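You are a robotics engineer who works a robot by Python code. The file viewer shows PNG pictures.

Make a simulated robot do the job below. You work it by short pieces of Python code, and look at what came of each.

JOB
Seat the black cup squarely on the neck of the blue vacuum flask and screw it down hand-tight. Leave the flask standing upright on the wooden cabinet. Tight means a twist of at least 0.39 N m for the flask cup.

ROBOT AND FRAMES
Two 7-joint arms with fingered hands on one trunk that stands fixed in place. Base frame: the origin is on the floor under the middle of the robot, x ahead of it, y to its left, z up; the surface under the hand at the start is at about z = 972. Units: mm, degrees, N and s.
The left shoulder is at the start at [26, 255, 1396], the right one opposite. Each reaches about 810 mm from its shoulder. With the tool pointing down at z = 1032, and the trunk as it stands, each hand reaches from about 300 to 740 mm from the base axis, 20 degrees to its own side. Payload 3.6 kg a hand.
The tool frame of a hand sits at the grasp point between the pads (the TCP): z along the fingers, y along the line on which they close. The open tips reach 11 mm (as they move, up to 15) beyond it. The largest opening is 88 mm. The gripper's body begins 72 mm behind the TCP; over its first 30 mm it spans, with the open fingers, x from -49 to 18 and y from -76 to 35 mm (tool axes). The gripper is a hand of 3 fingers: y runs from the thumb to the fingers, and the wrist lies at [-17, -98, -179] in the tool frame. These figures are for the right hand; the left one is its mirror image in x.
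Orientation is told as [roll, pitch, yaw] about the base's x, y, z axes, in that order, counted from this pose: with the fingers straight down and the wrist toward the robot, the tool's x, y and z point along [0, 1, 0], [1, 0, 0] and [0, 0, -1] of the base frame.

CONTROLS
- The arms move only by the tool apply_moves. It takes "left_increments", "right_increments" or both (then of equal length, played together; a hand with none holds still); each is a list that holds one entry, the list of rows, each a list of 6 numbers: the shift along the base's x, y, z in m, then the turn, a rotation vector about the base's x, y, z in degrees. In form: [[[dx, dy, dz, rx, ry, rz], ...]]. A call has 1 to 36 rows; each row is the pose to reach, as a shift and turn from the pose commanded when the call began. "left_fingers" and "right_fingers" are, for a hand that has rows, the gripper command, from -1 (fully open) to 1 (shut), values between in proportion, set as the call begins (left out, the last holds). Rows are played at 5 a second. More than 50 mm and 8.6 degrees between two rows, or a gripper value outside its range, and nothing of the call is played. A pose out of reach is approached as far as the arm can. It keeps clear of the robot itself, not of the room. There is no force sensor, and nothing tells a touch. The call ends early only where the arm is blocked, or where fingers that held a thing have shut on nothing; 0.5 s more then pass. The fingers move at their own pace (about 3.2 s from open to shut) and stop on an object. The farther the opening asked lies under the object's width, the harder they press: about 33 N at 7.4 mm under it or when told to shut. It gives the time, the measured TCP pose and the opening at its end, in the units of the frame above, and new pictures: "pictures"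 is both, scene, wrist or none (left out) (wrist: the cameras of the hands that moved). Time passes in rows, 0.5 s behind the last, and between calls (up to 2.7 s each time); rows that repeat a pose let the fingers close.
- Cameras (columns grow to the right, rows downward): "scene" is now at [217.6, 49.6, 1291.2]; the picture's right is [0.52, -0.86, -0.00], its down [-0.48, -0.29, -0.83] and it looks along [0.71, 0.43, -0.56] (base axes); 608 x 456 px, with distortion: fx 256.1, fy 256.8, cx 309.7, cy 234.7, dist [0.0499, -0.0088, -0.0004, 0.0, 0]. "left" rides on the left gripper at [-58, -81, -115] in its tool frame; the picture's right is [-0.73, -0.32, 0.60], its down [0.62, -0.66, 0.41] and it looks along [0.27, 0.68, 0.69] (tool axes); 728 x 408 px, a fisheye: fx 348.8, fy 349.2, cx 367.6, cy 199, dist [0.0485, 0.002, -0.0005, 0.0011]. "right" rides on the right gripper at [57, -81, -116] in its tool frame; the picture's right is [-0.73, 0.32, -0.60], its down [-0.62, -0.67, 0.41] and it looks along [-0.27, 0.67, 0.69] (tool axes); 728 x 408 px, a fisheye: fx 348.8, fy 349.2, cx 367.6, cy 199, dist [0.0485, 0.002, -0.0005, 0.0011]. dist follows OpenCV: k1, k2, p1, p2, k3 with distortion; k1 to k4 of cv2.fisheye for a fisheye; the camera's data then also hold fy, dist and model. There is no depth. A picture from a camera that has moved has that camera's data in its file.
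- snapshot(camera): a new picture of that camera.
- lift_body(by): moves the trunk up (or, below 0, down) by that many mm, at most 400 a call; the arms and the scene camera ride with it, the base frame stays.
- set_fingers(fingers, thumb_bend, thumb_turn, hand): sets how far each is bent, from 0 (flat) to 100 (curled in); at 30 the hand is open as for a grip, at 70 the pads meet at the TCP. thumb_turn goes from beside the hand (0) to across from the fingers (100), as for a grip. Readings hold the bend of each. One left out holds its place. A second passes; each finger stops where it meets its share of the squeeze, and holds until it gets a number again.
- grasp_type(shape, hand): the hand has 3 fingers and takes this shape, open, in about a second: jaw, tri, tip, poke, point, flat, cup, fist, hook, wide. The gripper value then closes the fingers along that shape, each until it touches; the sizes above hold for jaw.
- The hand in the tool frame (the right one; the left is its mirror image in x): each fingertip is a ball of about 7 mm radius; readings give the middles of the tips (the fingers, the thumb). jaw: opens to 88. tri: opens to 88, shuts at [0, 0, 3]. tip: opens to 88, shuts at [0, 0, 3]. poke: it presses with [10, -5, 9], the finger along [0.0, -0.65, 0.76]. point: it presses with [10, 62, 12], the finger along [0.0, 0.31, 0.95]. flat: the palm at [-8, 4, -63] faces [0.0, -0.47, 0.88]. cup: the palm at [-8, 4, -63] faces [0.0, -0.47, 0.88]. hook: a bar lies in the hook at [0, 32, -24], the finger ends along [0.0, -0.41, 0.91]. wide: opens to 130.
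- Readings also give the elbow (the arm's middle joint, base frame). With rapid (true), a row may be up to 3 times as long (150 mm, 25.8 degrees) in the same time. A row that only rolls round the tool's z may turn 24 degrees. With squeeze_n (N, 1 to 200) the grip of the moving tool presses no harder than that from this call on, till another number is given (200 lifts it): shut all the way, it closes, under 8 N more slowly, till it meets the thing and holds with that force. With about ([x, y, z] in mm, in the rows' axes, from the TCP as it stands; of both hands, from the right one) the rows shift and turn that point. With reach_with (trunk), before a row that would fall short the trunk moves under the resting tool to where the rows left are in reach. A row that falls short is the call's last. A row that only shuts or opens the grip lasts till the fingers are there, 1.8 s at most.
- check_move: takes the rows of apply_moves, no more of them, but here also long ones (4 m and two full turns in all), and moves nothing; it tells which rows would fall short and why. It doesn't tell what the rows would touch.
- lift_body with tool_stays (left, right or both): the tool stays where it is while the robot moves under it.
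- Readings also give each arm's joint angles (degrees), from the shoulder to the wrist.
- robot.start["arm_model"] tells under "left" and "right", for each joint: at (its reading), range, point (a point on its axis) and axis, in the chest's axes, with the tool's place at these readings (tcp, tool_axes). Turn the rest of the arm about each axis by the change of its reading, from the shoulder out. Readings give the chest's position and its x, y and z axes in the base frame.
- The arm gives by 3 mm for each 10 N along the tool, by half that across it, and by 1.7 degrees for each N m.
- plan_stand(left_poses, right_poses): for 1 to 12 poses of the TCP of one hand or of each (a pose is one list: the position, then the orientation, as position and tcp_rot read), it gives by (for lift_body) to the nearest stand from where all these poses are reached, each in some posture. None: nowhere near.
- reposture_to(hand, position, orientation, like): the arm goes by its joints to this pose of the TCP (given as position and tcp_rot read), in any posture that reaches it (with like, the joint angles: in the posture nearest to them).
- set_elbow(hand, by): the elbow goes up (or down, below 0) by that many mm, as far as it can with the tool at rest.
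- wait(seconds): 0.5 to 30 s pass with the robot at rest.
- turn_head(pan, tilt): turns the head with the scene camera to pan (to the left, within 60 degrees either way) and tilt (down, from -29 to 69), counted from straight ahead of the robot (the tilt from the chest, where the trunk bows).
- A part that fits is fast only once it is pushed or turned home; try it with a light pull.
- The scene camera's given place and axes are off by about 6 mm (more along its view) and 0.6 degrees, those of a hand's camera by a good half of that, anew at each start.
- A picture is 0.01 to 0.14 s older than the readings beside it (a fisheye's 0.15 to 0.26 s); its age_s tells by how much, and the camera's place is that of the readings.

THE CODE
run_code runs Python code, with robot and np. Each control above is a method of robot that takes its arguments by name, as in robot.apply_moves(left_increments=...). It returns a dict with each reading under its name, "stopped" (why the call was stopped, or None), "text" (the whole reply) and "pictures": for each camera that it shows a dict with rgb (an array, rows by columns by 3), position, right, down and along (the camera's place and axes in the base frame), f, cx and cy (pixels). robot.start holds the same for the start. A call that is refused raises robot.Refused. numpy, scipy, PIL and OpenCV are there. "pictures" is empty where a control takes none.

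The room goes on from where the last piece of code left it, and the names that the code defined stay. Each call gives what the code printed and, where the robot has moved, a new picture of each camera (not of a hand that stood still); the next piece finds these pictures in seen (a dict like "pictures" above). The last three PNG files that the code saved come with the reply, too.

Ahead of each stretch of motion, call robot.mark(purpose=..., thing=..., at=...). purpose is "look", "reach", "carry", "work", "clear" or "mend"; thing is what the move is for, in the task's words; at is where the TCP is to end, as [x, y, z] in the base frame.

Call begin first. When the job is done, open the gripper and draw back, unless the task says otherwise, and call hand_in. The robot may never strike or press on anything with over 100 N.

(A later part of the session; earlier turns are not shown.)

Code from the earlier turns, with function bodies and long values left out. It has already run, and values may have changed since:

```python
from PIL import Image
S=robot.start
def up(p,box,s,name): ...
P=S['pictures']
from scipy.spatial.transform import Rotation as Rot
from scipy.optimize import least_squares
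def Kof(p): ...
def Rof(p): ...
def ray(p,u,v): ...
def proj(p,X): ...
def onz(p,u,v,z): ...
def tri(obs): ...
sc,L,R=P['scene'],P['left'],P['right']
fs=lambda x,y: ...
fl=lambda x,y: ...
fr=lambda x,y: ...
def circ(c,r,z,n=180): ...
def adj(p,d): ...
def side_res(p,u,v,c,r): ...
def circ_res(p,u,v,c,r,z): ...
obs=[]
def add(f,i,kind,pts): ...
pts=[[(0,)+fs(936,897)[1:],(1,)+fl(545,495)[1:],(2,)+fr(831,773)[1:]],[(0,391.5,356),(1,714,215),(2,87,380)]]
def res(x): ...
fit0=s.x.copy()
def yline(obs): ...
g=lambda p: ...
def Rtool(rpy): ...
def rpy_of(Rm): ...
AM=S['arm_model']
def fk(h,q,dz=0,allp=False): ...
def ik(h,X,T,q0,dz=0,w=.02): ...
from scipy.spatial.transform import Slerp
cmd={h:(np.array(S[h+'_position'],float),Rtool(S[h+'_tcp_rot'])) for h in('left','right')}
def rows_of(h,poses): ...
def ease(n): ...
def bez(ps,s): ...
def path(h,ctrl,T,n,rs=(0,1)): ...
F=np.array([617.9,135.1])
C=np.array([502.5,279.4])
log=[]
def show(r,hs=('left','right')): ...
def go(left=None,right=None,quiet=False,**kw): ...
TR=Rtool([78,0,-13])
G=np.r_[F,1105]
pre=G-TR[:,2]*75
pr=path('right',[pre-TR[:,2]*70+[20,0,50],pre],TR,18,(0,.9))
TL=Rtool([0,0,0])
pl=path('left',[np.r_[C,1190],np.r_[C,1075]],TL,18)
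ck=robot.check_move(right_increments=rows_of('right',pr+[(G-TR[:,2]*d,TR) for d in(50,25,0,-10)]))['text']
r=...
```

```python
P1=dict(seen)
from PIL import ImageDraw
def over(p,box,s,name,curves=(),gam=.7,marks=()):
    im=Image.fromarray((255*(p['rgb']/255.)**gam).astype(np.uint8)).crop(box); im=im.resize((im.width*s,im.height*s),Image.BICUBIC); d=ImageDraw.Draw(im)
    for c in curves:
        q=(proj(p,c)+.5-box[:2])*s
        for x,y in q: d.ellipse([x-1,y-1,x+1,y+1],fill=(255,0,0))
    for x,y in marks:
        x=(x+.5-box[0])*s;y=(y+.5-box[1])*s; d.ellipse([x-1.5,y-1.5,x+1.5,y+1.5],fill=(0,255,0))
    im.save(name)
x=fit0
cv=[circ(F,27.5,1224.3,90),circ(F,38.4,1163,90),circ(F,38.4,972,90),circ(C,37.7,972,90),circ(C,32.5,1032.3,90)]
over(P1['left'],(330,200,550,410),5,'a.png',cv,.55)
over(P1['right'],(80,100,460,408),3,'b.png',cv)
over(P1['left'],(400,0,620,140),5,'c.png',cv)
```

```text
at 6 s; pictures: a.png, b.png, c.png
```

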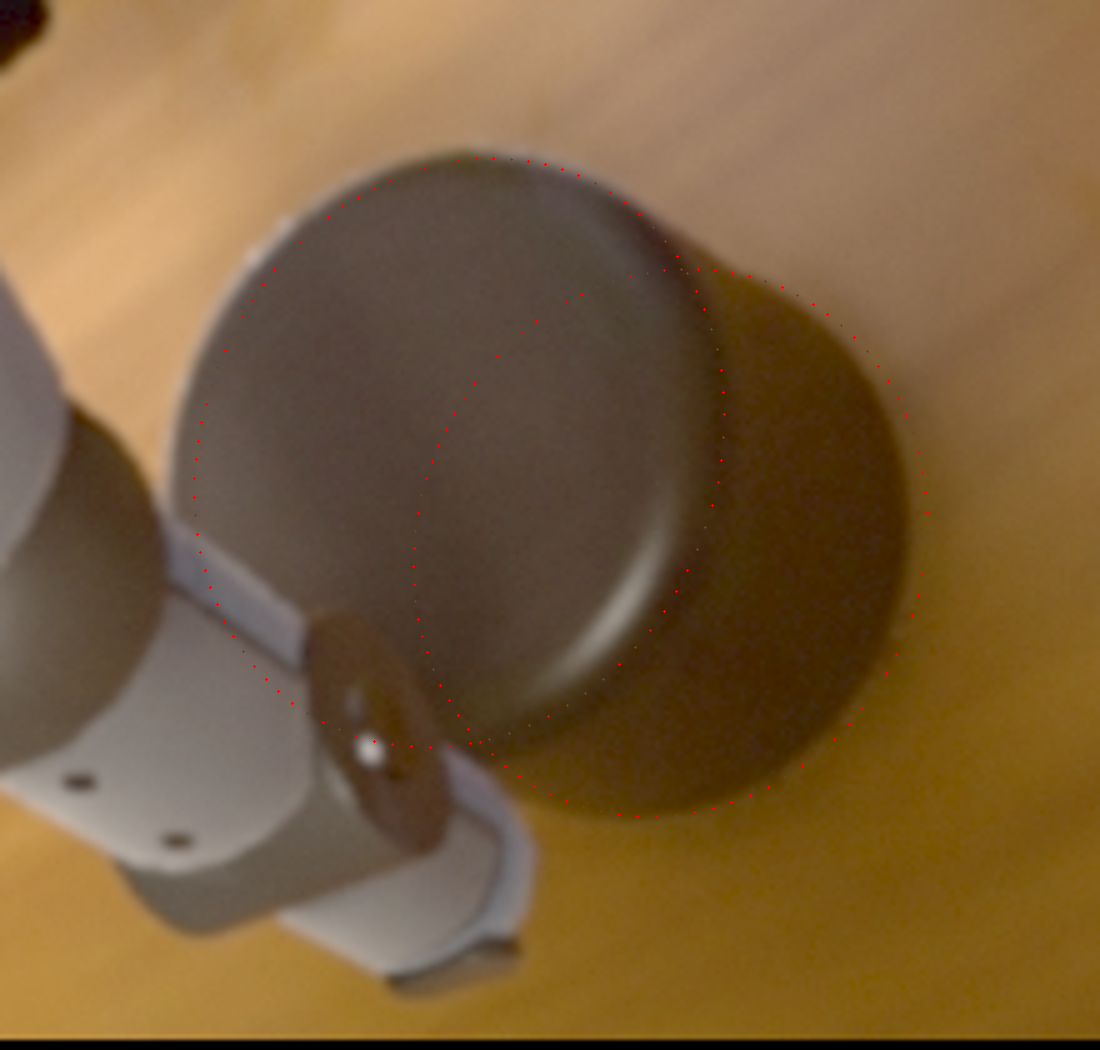

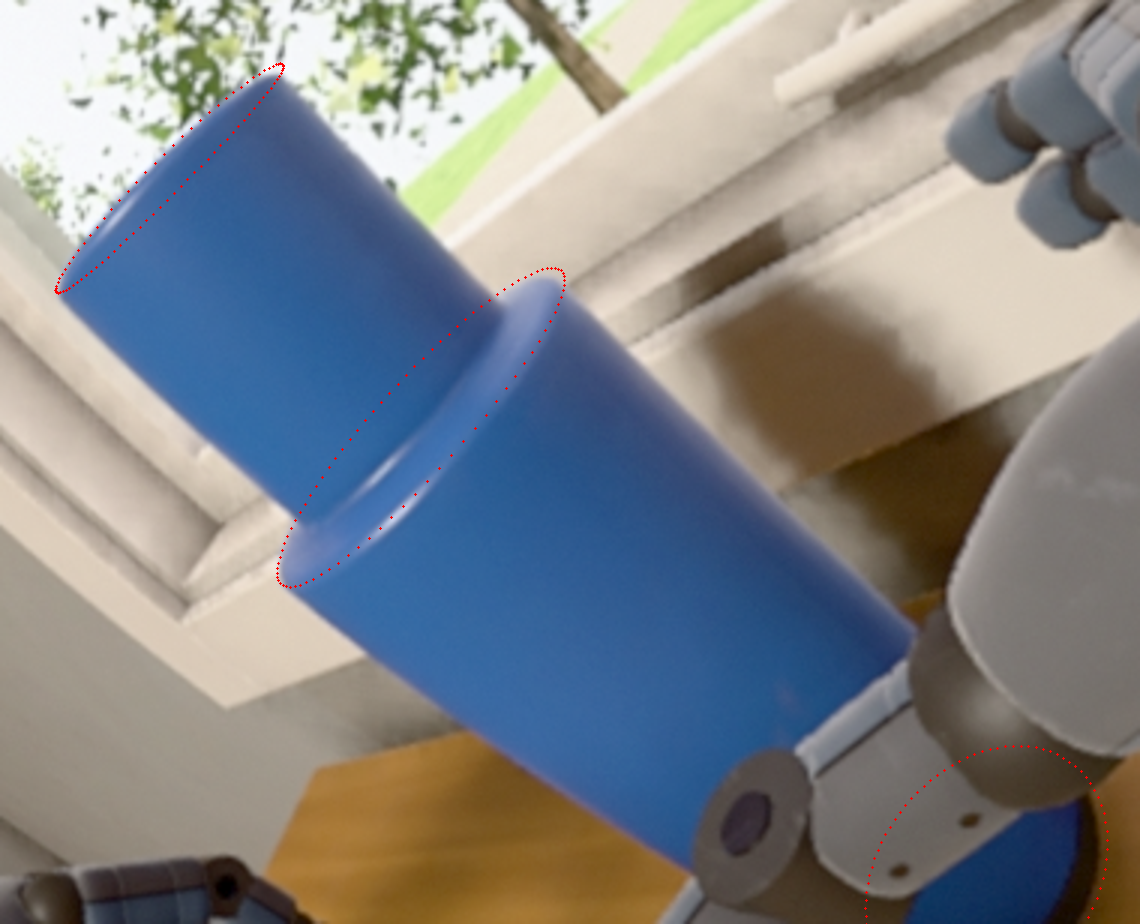

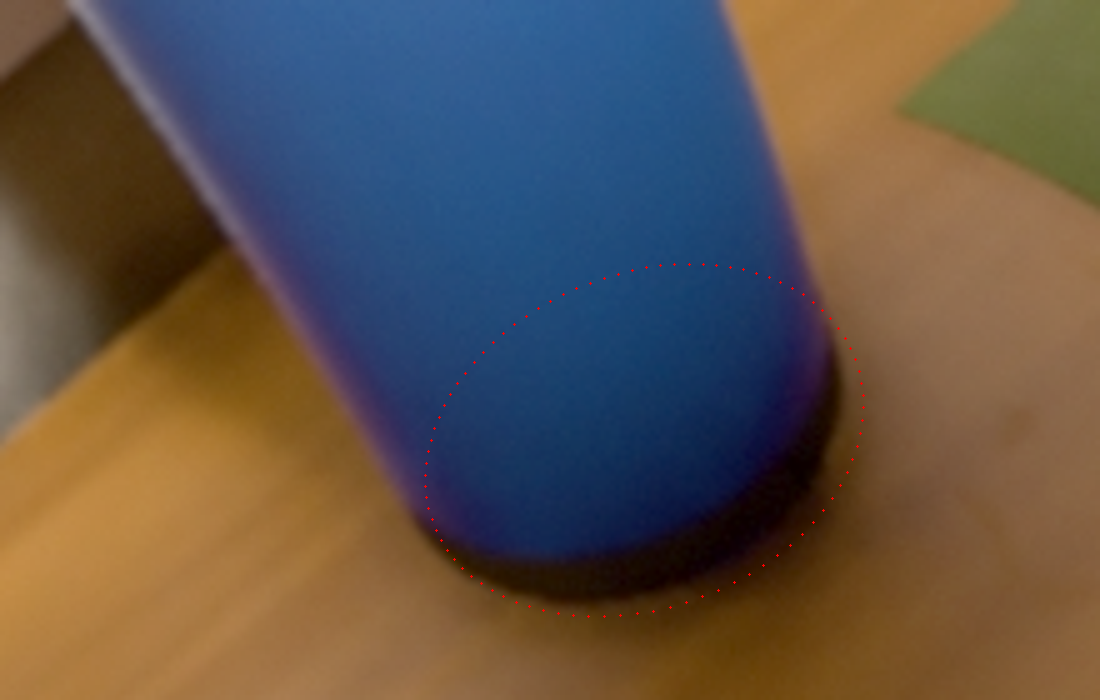

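```python
CT={}
for h in('left','right'):
    T=Rtool(S[h+'_tcp_rot']);X=np.array(S[h+'_position']);p=P[h]
    CT[h]=(T.T@(p['position']-X),Rof(p)@T)
def tool_from_cam(h,p):
    T=Rof(p).T@CT[h][1]; return p['position']-T@CT[h][0],T
for h in CT:
    X,T=tool_from_cam(h,P1[h]);print(h,CT[h][0],X,rpy_of(T),cmd[h][0])
def adjc(p,d):
    Rc=Rof(p).T; return adj(p,np.r_[Rc@d[:3],Rc@d[3:]])
views=[(sc,0),(L,1),(R,2),(P1['left'],1),(P1['right'],2)]
mk=lambda p,x0,y0,s:(lambda x,y:(p,x0+x/s-.5,y0+y/s-.5))
fa=mk(P1['left'],330,200,5);fb=mk(P1['right'],80,100,3);fc=mk(P1['left'],400,0,5)
add(fa,3,'ct',[(168,470),(200,335),(290,228),(380,170),(480,151),(580,177)])
add(fa,3,'cb',[(830,330),(885,415),(908,520),(890,640),(820,745),(720,803),(620,817)])
add(fb,4,'neck',[(100,335),(190,420),(285,505),(310,100),(400,197),(490,290)])
add(fb,4,'body',[(310,608),(460,720),(660,855),(600,316),(780,492),(900,612)])
add(fb,4,'top',[(100,222),(160,160),(230,97)])
add(fb,4,'base',[(1098,850)])
add(fc,3,'body',[(80,15),(230,240),(400,492),(727,10),(770,150),(815,280)])
add(fc,3,'base',[(480,577),(580,602),(700,580),(800,505),(842,400)])
pts[0].append((3,)+fc(897,108)[1:])
def res(x):
    c=x[:2];Rb,Rn,zt,zs=x[2:6];cc=x[6:8];rb,rt,zc,z0=x[8:12]
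    cams=[adjc(p,x[12+6*i:18+6*i]) for p,i in views]
    r=[]
    for i,k,u,v in obs:
        p=cams[i]
        r.append({'neck':lambda:side_res(p,u,v,c,Rn),'body':lambda:side_res(p,u,v,c,Rb),'top':lambda:circ_res(p,u,v,c,Rn-.7,zt-.7),
         'base':lambda:circ_res(p,u,v,c,Rb-1,z0+1),'sh':lambda:circ_res(p,u,v,c,Rb-1,zs-1),'cb':lambda:circ_res(p,u,v,cc,rb,z0+.5),'ct':lambda:circ_res(p,u,v,cc,rt,zc)}[k]()/0.6)
    for j,o in enumerate(pts):
        X=[x[30+2*j],x[31+2*j],z0+1.5]
        for i,u,v in o: r+=list((proj(cams[i],X)[0]-[u,v])/0.8)
    for i,s in enumerate([1,.55,.55]): r+=list(x[12+6*i:15+6*i]/(4*s))+list(x[15+6*i:18+6*i]/(.4*s))
    r.append((z0-972)/2)
    return np.array(r)
x0=fit0.copy();x0[12:30]=0
s=least_squares(res,x0,loss='soft_l1');fit1=s.x.copy()
print(s.x[:12]);print(s.x[12:30].reshape(3,6));print(s.fun[:len(obs)]*.6)
print(np.sqrt(np.diag(np.linalg.inv(s.jac.T@s.jac)))[:12])
CAL=dict(zip(('scene','left','right'),s.x[12:30].reshape(3,6)))
def ball(p,c,r,n=30):
    d=c-p['position'];d/=np.linalg.norm(d);a=np.cross(d,[0,0,1.]);a/=np.linalg.norm(a);b=np.cross(d,a);t=np.linspace(0,2*np.pi,n)
    return c+r*(np.outer(np.cos(t),a)+np.outer(np.sin(t),b))
def tips(h,pp,r):
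    X,T=tool_from_cam(h,pp[h]); return [X+T@np.array(t) for t in r[h+'_fingertips']]
q=adjc(P1['left'],CAL['left']);over(q,(280,130,460,408),4,'a.png',[ball(q,t,7) for t in tips('left',P1,r)])
q=adjc(P1['scene'],CAL['scene']);over(q,(230,150,530,260),5,'b.png',[ball(q,t,7,12) for h in CT for t in tips(h,P1,r)])
q=adjc(P1['right'],CAL['right']);over(q,(280,110,480,408),4,'c.png',[ball(q,t,7) for t in tips('right',P1,r)])
```

```text
left [ -56.8   -82.   -114.76] [ 501.4   277.34 1078.34] [-0.13  0.13  0.14] [ 502.5  279.4 1075. ]
right [  56.9  -81.2 -117.2] [ 601.39   62.29 1122.52] [ 77.85   0.2  -13.04] [ 601.4    63.62 1120.59]
[ 617.36  136.16   38.18   27.19 1226.2  1165.02  501.99  279.47   37.37
   33.14 1034.05  973.03]
[[-0.58 -0.09  1.74 -0.45 -0.36 -0.25]
 [ 1.08 -0.78  0.49 -0.22  0.23  0.07]
 [-0.84 -0.17 -0.88  0.03 -0.01 -0.05]]
[-0.04 -0.32  0.05  0.22 -0.15 -0.01 -0.19 -0.44 -0.11  0.04  0.45  0.53
  0.43 -0.11  0.58 -1.   -0.47  0.26  0.28  0.57  0.61  0.23 -0.26  1.12
 -0.28 -0.59 -0.46 -0.47 -0.23 -0.09 -0.28  0.2   0.36  0.73  0.13  0.44
  0.02  0.1   0.59  0.09  0.35 -0.26 -0.26  0.67  0.45 -0.28  0.57  0.03
  0.21 -0.17  0.09  0.38 -0.15 -0.11  0.25 -0.7   0.43  0.01 -0.04 -0.48
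 -0.69 -0.74 -0.01  0.43 -0.06 -0.97 -0.45 -0.4   0.48 -0.2  -0.32 -0.06
  0.88 -0.57 -0.1   0.19  0.34  0.27 -0.57 -0.4   0.67  0.96  0.18  0.01
 -0.03 -0.29 -0.3   0.07 -0.17 -0.26  0.15 -0.17  0.4   0.04  0.87 -0.42
 -0.35  0.27  0.09 -0.08  0.03  1.   -0.49 -0.33 -1.26 -0.54 -0.87 -0.78
  0.14  0.22  0.28]
[1.73 0.62 0.19 0.16 0.74 1.12 1.71 0.89 0.36 0.42 1.25 1.14]
at 6 s; pictures: a.png, b.png, c.png
```

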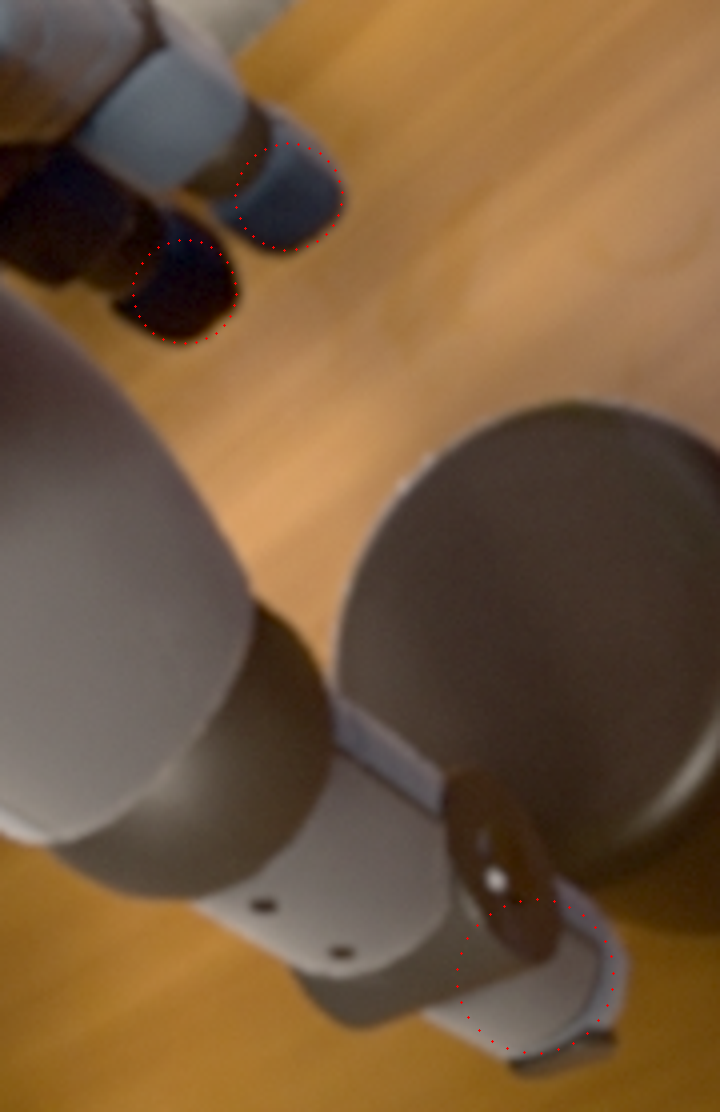

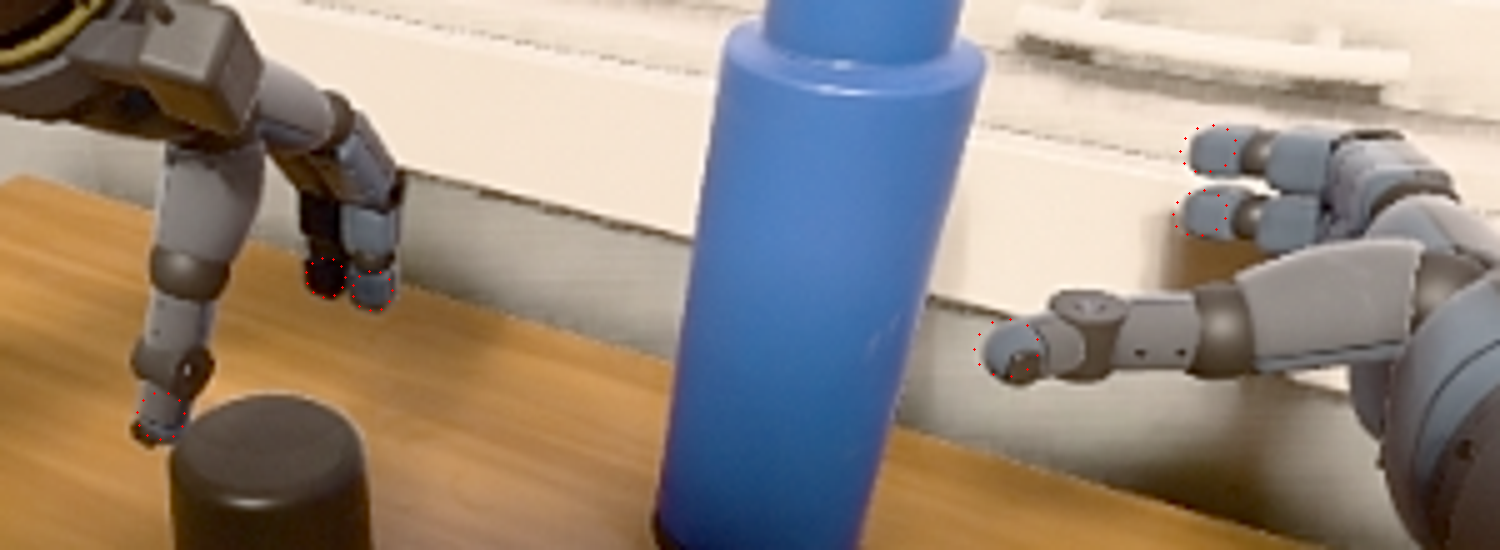

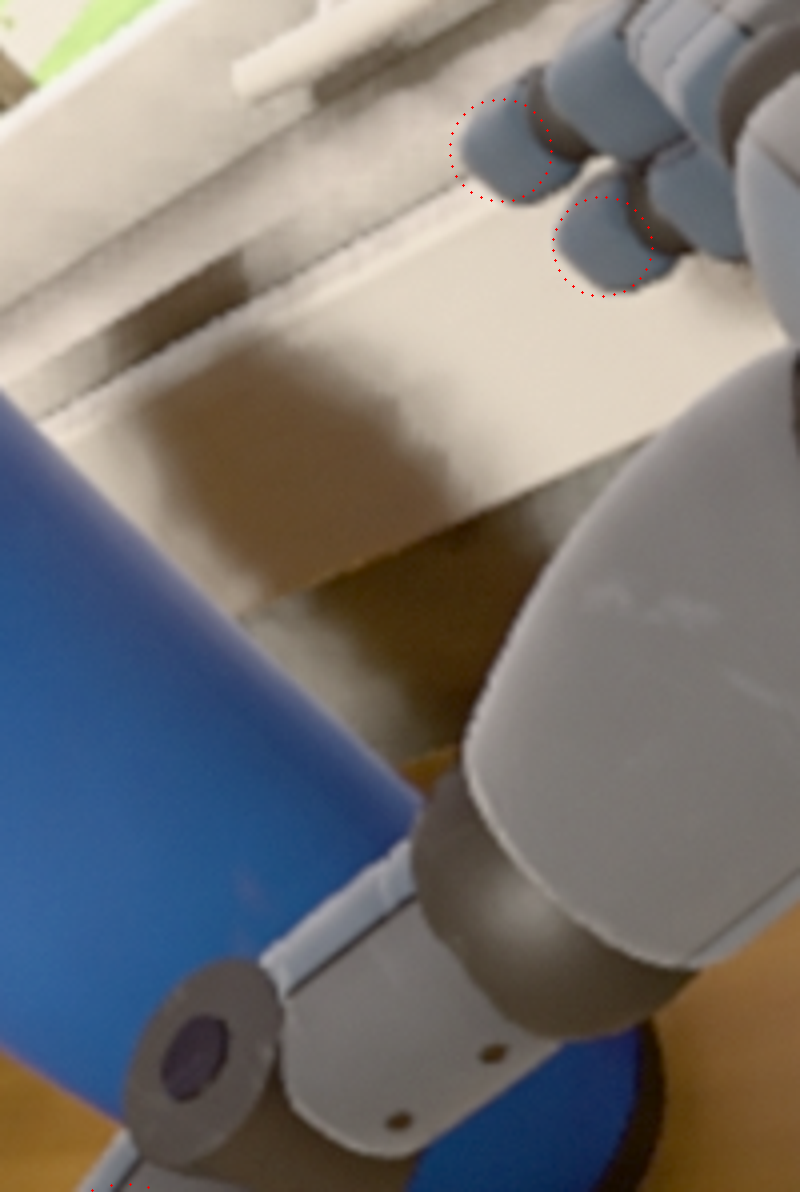

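```python
F=fit1[:2].copy();C=fit1[6:8].copy()
# book the small standing offsets between asked and read poses
cmd['left']=(cmd['left'][0]+[-.8,-1.4,1.8],cmd['left'][1]);cmd['right']=(cmd['right'][0]+[-.6,-1.8,1.8],cmd['right'][1])
G=np.r_[F,1105]
robot.mark(purpose='reach',thing='black cup (left hand) and blue vacuum flask (right hand)',at=[float(C[0]),float(C[1]),1018.])
r=go(path('left',[np.r_[C,1018]],TL,7),path('right',[G],TR,7),right_fingers=-.55)
if not r['stopped']:
    r=go([cmd['left']],[cmd['right']],left_fingers=1,right_fingers=1)
```

```text
t 7.6 stopped None
left [502.3, 281.9, 1017.5] [-0.1, 0.2, 0.0] gap 88.0 [30.0, 30.0, 97.0] [[-9.6, 51.5, 3.2], [10.0, 50.9, 3.0], [-0.4, -52.0, 1.0]] [30.6, 44.7, -44.1, 101.3, 27.2, -64.7, 43.6]
right [616.4, 136.1, 1106.0] [77.9, 0.2, -12.9] gap 100.4 [26.0, 8.0, 98.0] [[10.5, 56.6, -0.1], [-9.9, 56.3, 0.2], [0.0, -58.2, -1.9]] [45.0, -8.8, -48.6, 44.3, -148.4, 2.2, -101.8]
t 9.8 stopped None
left [501.4, 281.7, 1018.1] [-0.1, 0.0, 0.0] gap 68.4 [41.0, 36.0, 99.0] [[-10.2, 38.5, 3.5], [9.8, 39.1, 2.9], [1.2, -41.4, 2.9]] [30.5, 44.8, -44.0, 101.4, 27.2, -64.5, 43.6]
right [616.4, 136.1, 1105.8] [77.7, 0.2, -12.9] gap 69.5 [41.0, 35.0, 98.0] [[9.9, 38.8, 2.9], [-9.7, 39.8, 3.0], [0.3, -43.8, 2.4]] [44.9, -8.8, -48.6, 44.3, -148.6, 2.2, -101.9]
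at 10 s; pictures: scene, right, left
```

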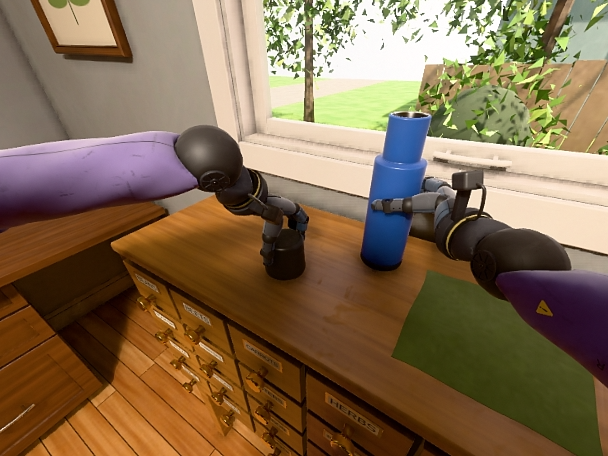

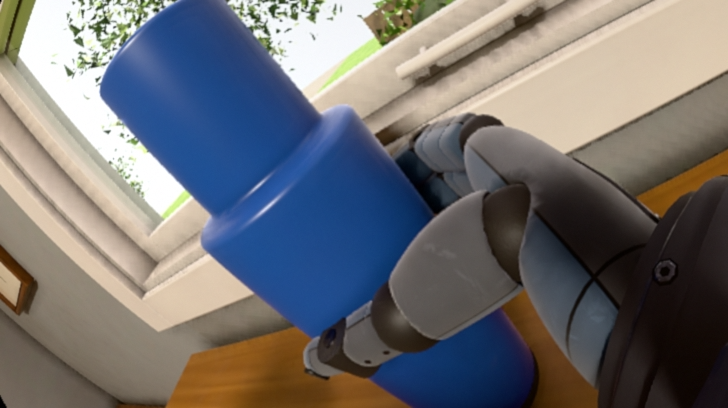

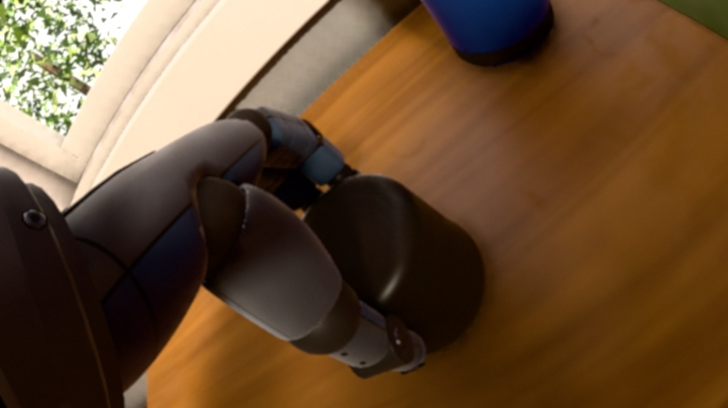

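```python
P2=dict(seen)
cal=lambda pp,k:adjc(pp[k],CAL[k])
for h in CT:
    X,T=tool_from_cam(h,P2[h]);print(h,X,rpy_of(T),cmd[h][0])
cv=[circ(F,27.2,1225.5,90),circ(F,38.2,1164,90),circ(F,37.5,974,90),circ(C,37.4,973.5,90),circ(C,33.1,1034,90)]
over(cal(P2,'left'),(260,130,510,400),4,'a.png',cv,.5)
over(cal(P2,'right'),(80,0,560,408),2,'b.png',cv)
over(cal(P2,'scene'),(240,90,460,300),5,'c.png',cv)
```

```text
left [ 500.27  281.12 1016.89] [-0.17 -0.01  0.05] [ 501.99  279.47 1018.  ]
right [ 616.79  137.87 1104.86] [ 77.82   0.21 -12.98] [ 617.36  136.16 1105.  ]
at 10 s; pictures: a.png, b.png, c.png
```

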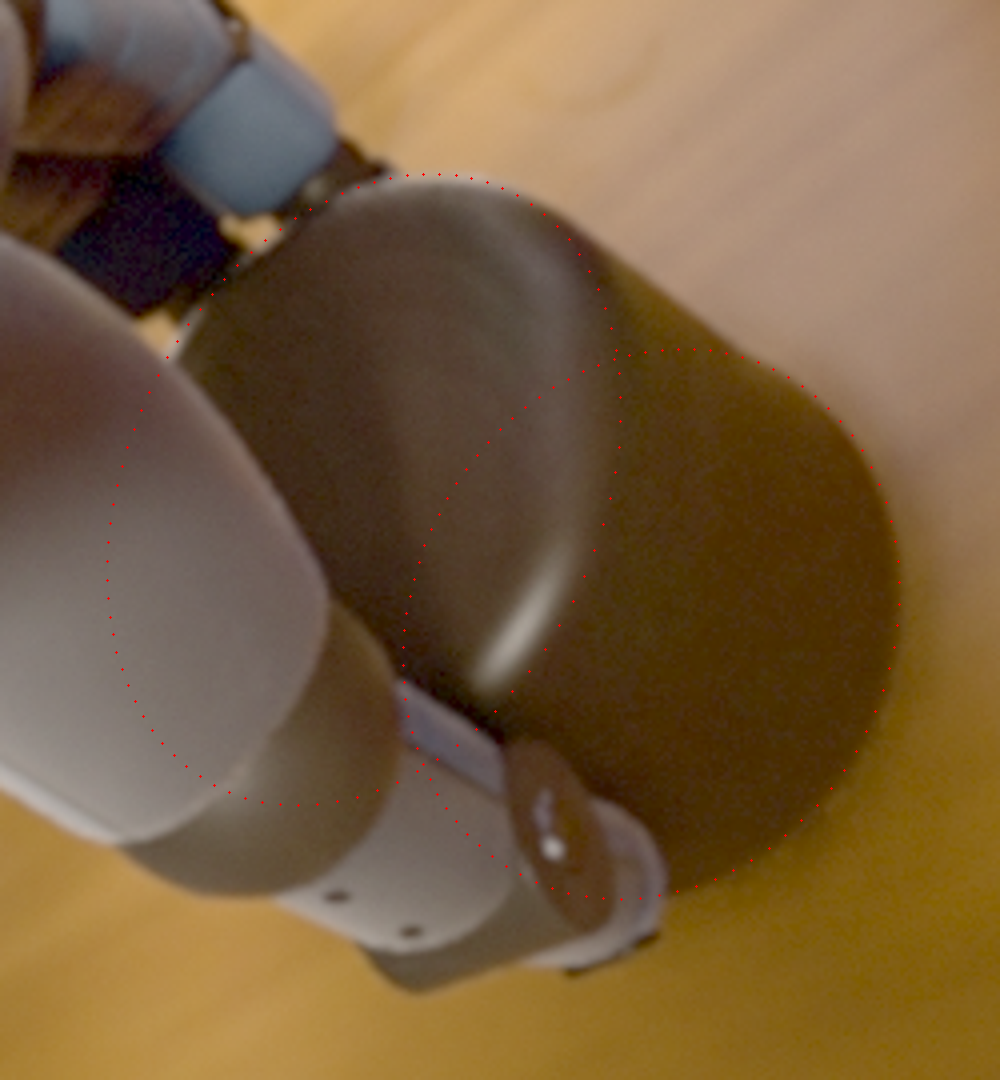

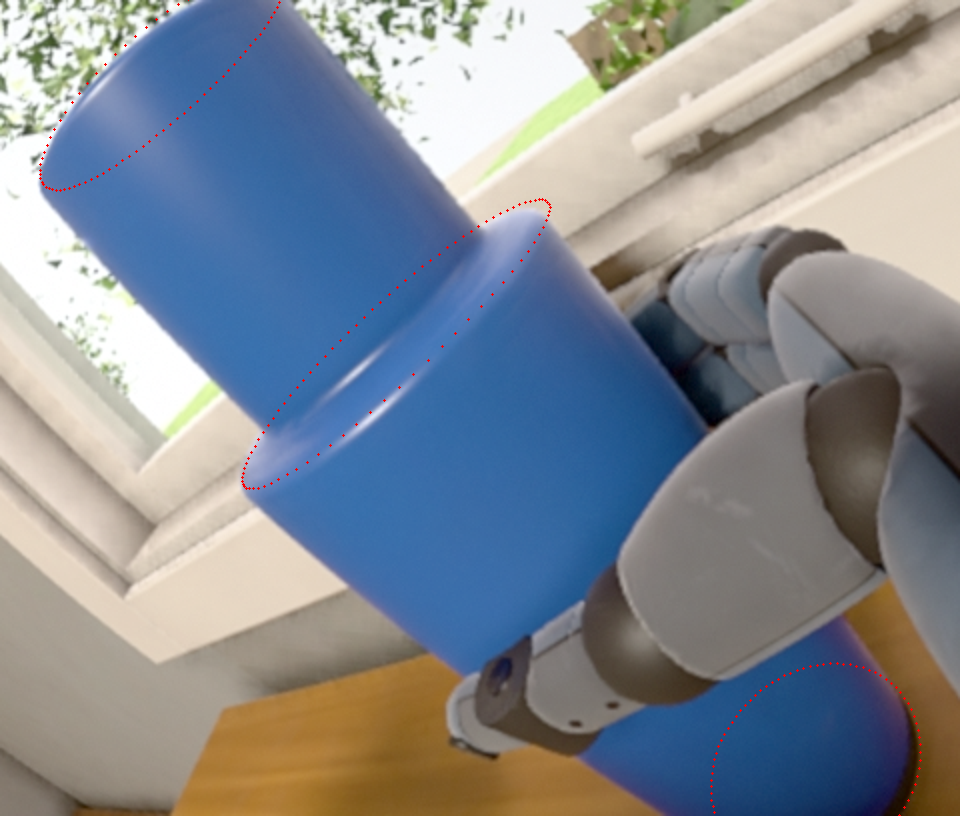

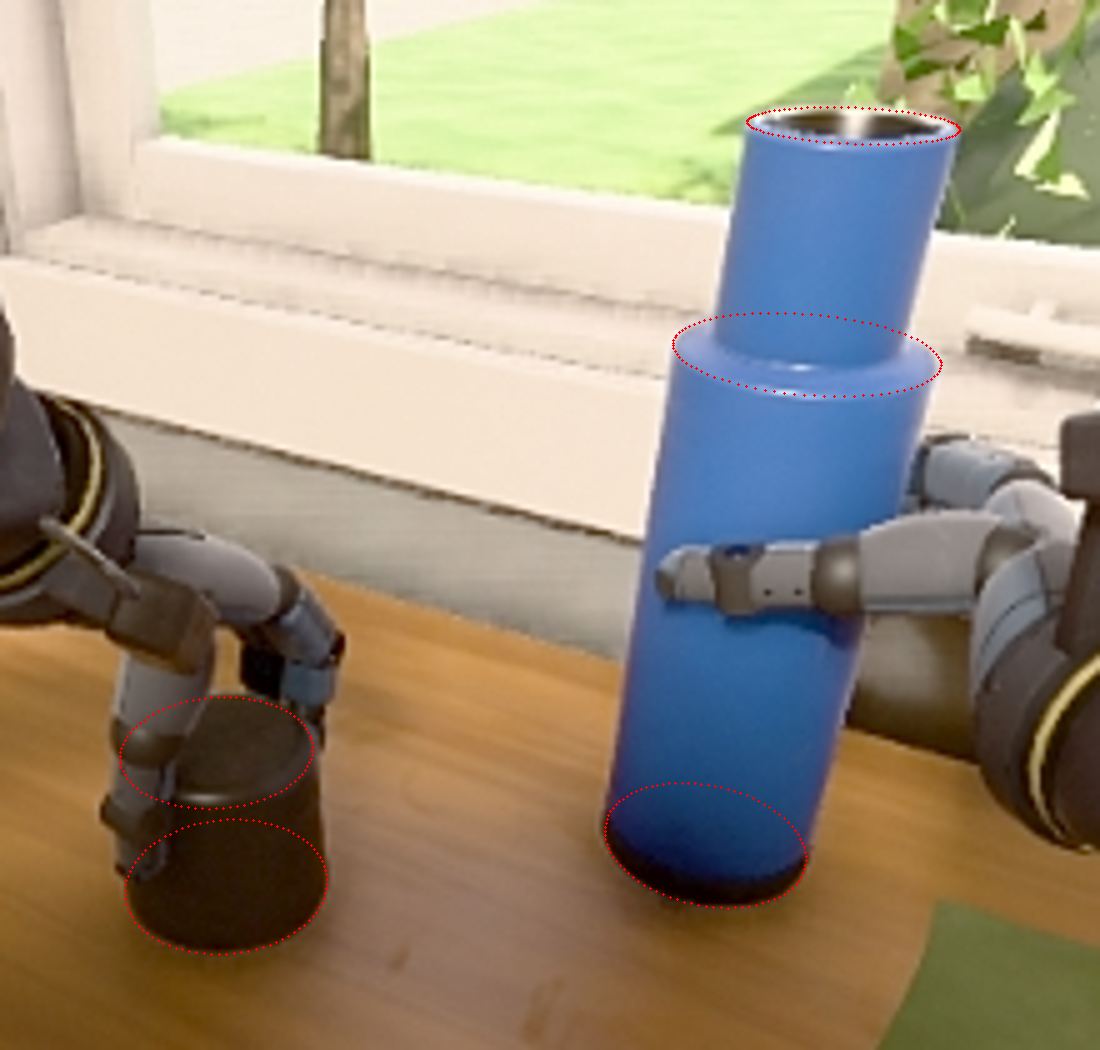

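```python
Y0=50
H=np.r_[F,1284]
pl=path('left',[np.r_[C,1200],np.r_[C,1330],np.r_[(C+2*F)/3,1325],H],Rtool([0,0,Y0]),17,(.2,1))
for X,T in pl: print(X.round(),round(np.linalg.norm(X[:2]-F)),round(X[2]-45))
ck=robot.check_move(left_increments=rows_of('left',pl))['text'];print(ck)
if ck.startswith('every'):
    robot.mark(purpose='carry',thing='black cup',at=list(map(float,H)))
    r=go(pl)
```

```text
[ 502.  279. 1037.] 184 992
[ 502.  279. 1065.] 184 1020
[ 502.  279. 1097.] 183 1052
[ 503.  278. 1133.] 182 1088
[ 506.  275. 1170.] 178 1125
[ 509.  270. 1205.] 172 1160
[ 515.  263. 1237.] 163 1192
[ 523.  253. 1263.] 150 1218
[ 534.  240. 1283.] 133 1238
[ 546.  225. 1297.] 113 1252
[ 560.  208. 1304.] 92 1259
[ 573.  191. 1306.] 70 1261
[ 586.  175. 1304.] 50 1259
[ 597.  161. 1299.] 32 1254
[ 606.  150. 1294.] 18 1249
[ 613.  142. 1288.] 7 1243
[ 617.  136. 1284.] 0 1239
every row is in reach
left fingertips at the last pose, as now bent (base frame): [[649.0, 161.0, 1281.0], [634.0, 173.0, 1281.0], [590.0, 106.0, 1281.0]]
t: 11.5
left_position: [510.6, 270.7, 1213.3]
left_tcp_rot: [0.2, 0.4, 8.1]
left_finger_gap: 12.2
left_shape: jaw
left_bend: [62.0, 69.0, 100.0]
left_fingertips: [[-10.2, 16.2, 2.7], [10.0, 16.2, 2.6], [-0.3, -9.1, 2.1]]
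left_joint angles: [51.8, 43.2, -38.5, 112.3, 38.8, -97.1, 49.0]
left_elbow: [228.5, 456.9, 1260.7]
right_position: [616.2, 135.7, 1104.0]
right_tcp_rot: [77.9, 0.2, -13.0]
right_finger_gap: 69.4
right_shape: wide
right_bend: [42.0, 34.0, 98.0]
right_fingertips: [[9.9, 37.0, 2.8], [-9.5, 38.5, 2.9], [-0.4, -44.6, 2.3]]
right_joint angles: [45.0, -8.9, -48.5, 44.1, -148.6, 2.2, -101.9]
right_elbow: [252.3, -180.8, 1191.5]
left joints allow a turn about the tool's z of: [200.0, -130.0]
trunk travel left (down, up): [-538.0, 219.0]
chest position: [9.4, 1.0, 1396.8]
chest axes: [[0.9998, 0.0002, -0.0176], [-0.0002, 1.0, -0.0007], [0.0176, 0.0007, 0.9998]]
head pan, tilt: [31.1, 33.7]
stopped in row 7 (left hand): the held thing left the tool; the commanded pose is now the measured one
at 12 s; pictures: scene, left
```

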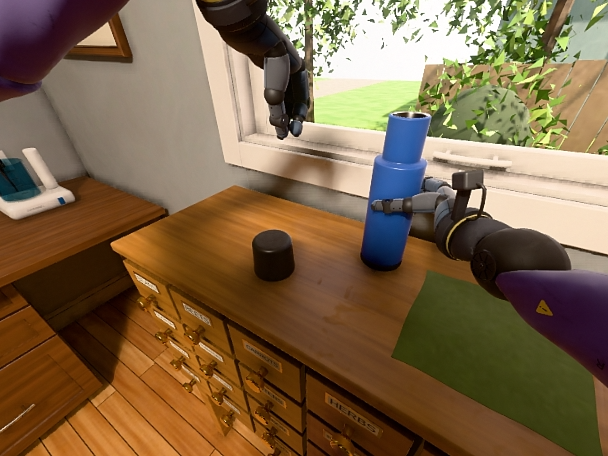

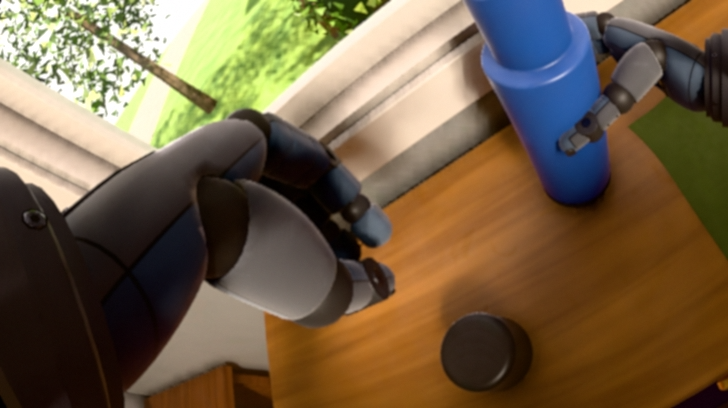

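```python
cmd['left']=(np.array(r['left_position']),Rtool(r['left_tcp_rot']))
P3=dict(seen);P3['right']=robot.snapshot(camera='right')['pictures']['right']
over(cal(P3,'left'),(460,0,728,220),4,'a.png',cv,.7)
over(cal(P3,'left'),(420,290,560,408),7,'b.png',cv,.5)
over(cal(P3,'right'),(80,0,560,408),2,'c.png',cv)
```

```text
at 12 s; pictures: a.png, b.png, c.png
```

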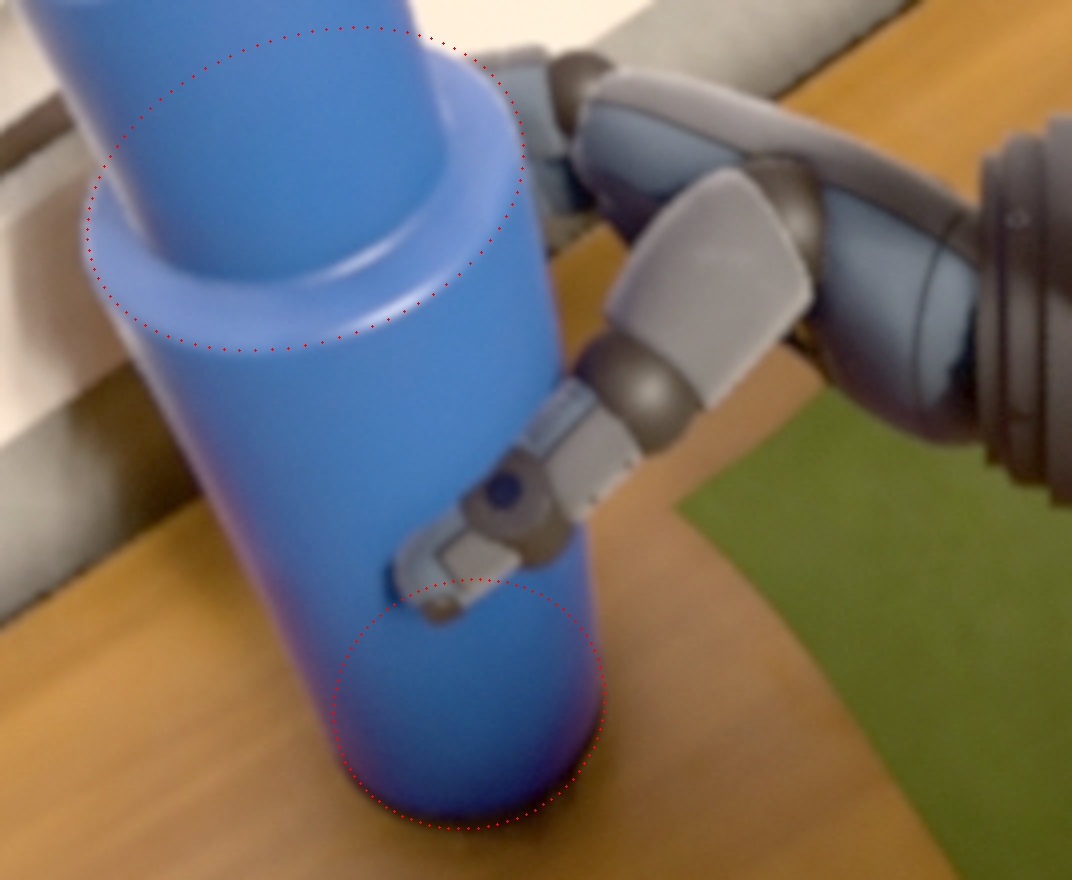

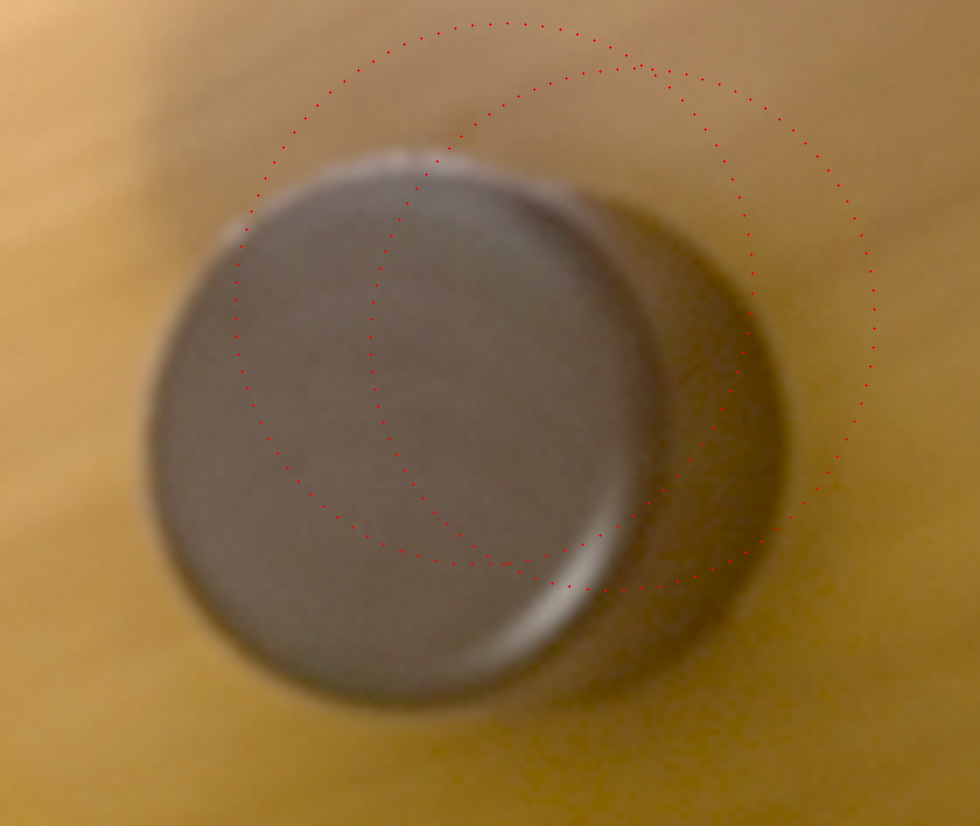

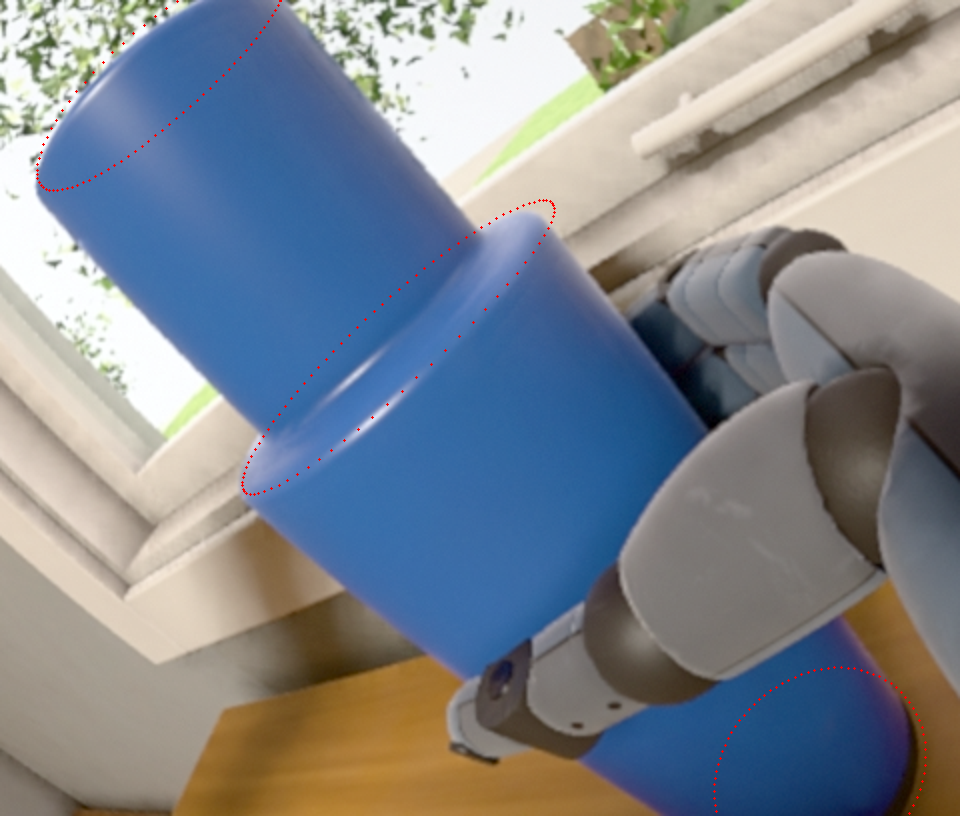

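```python
over(cal(P2,'scene'),(245,190,325,290),11,'a.png',[ball(cal(P2,'scene'),t,7,16) for t in tips('left',P2,log[-2])],.55)
q=cal(P2,'left');over(q,(280,230,470,400),6,'b.png',[ball(q,t,7) for t in tips('left',P2,log[-2])],.5)
q=cal(P3,'scene');over(q,(230,20,330,150),8,'c.png',[ball(q,t,7,16) for t in tips('left',P3,log[-1])],.55)
```

```text
at 12 s; pictures: a.png, b.png, c.png
```

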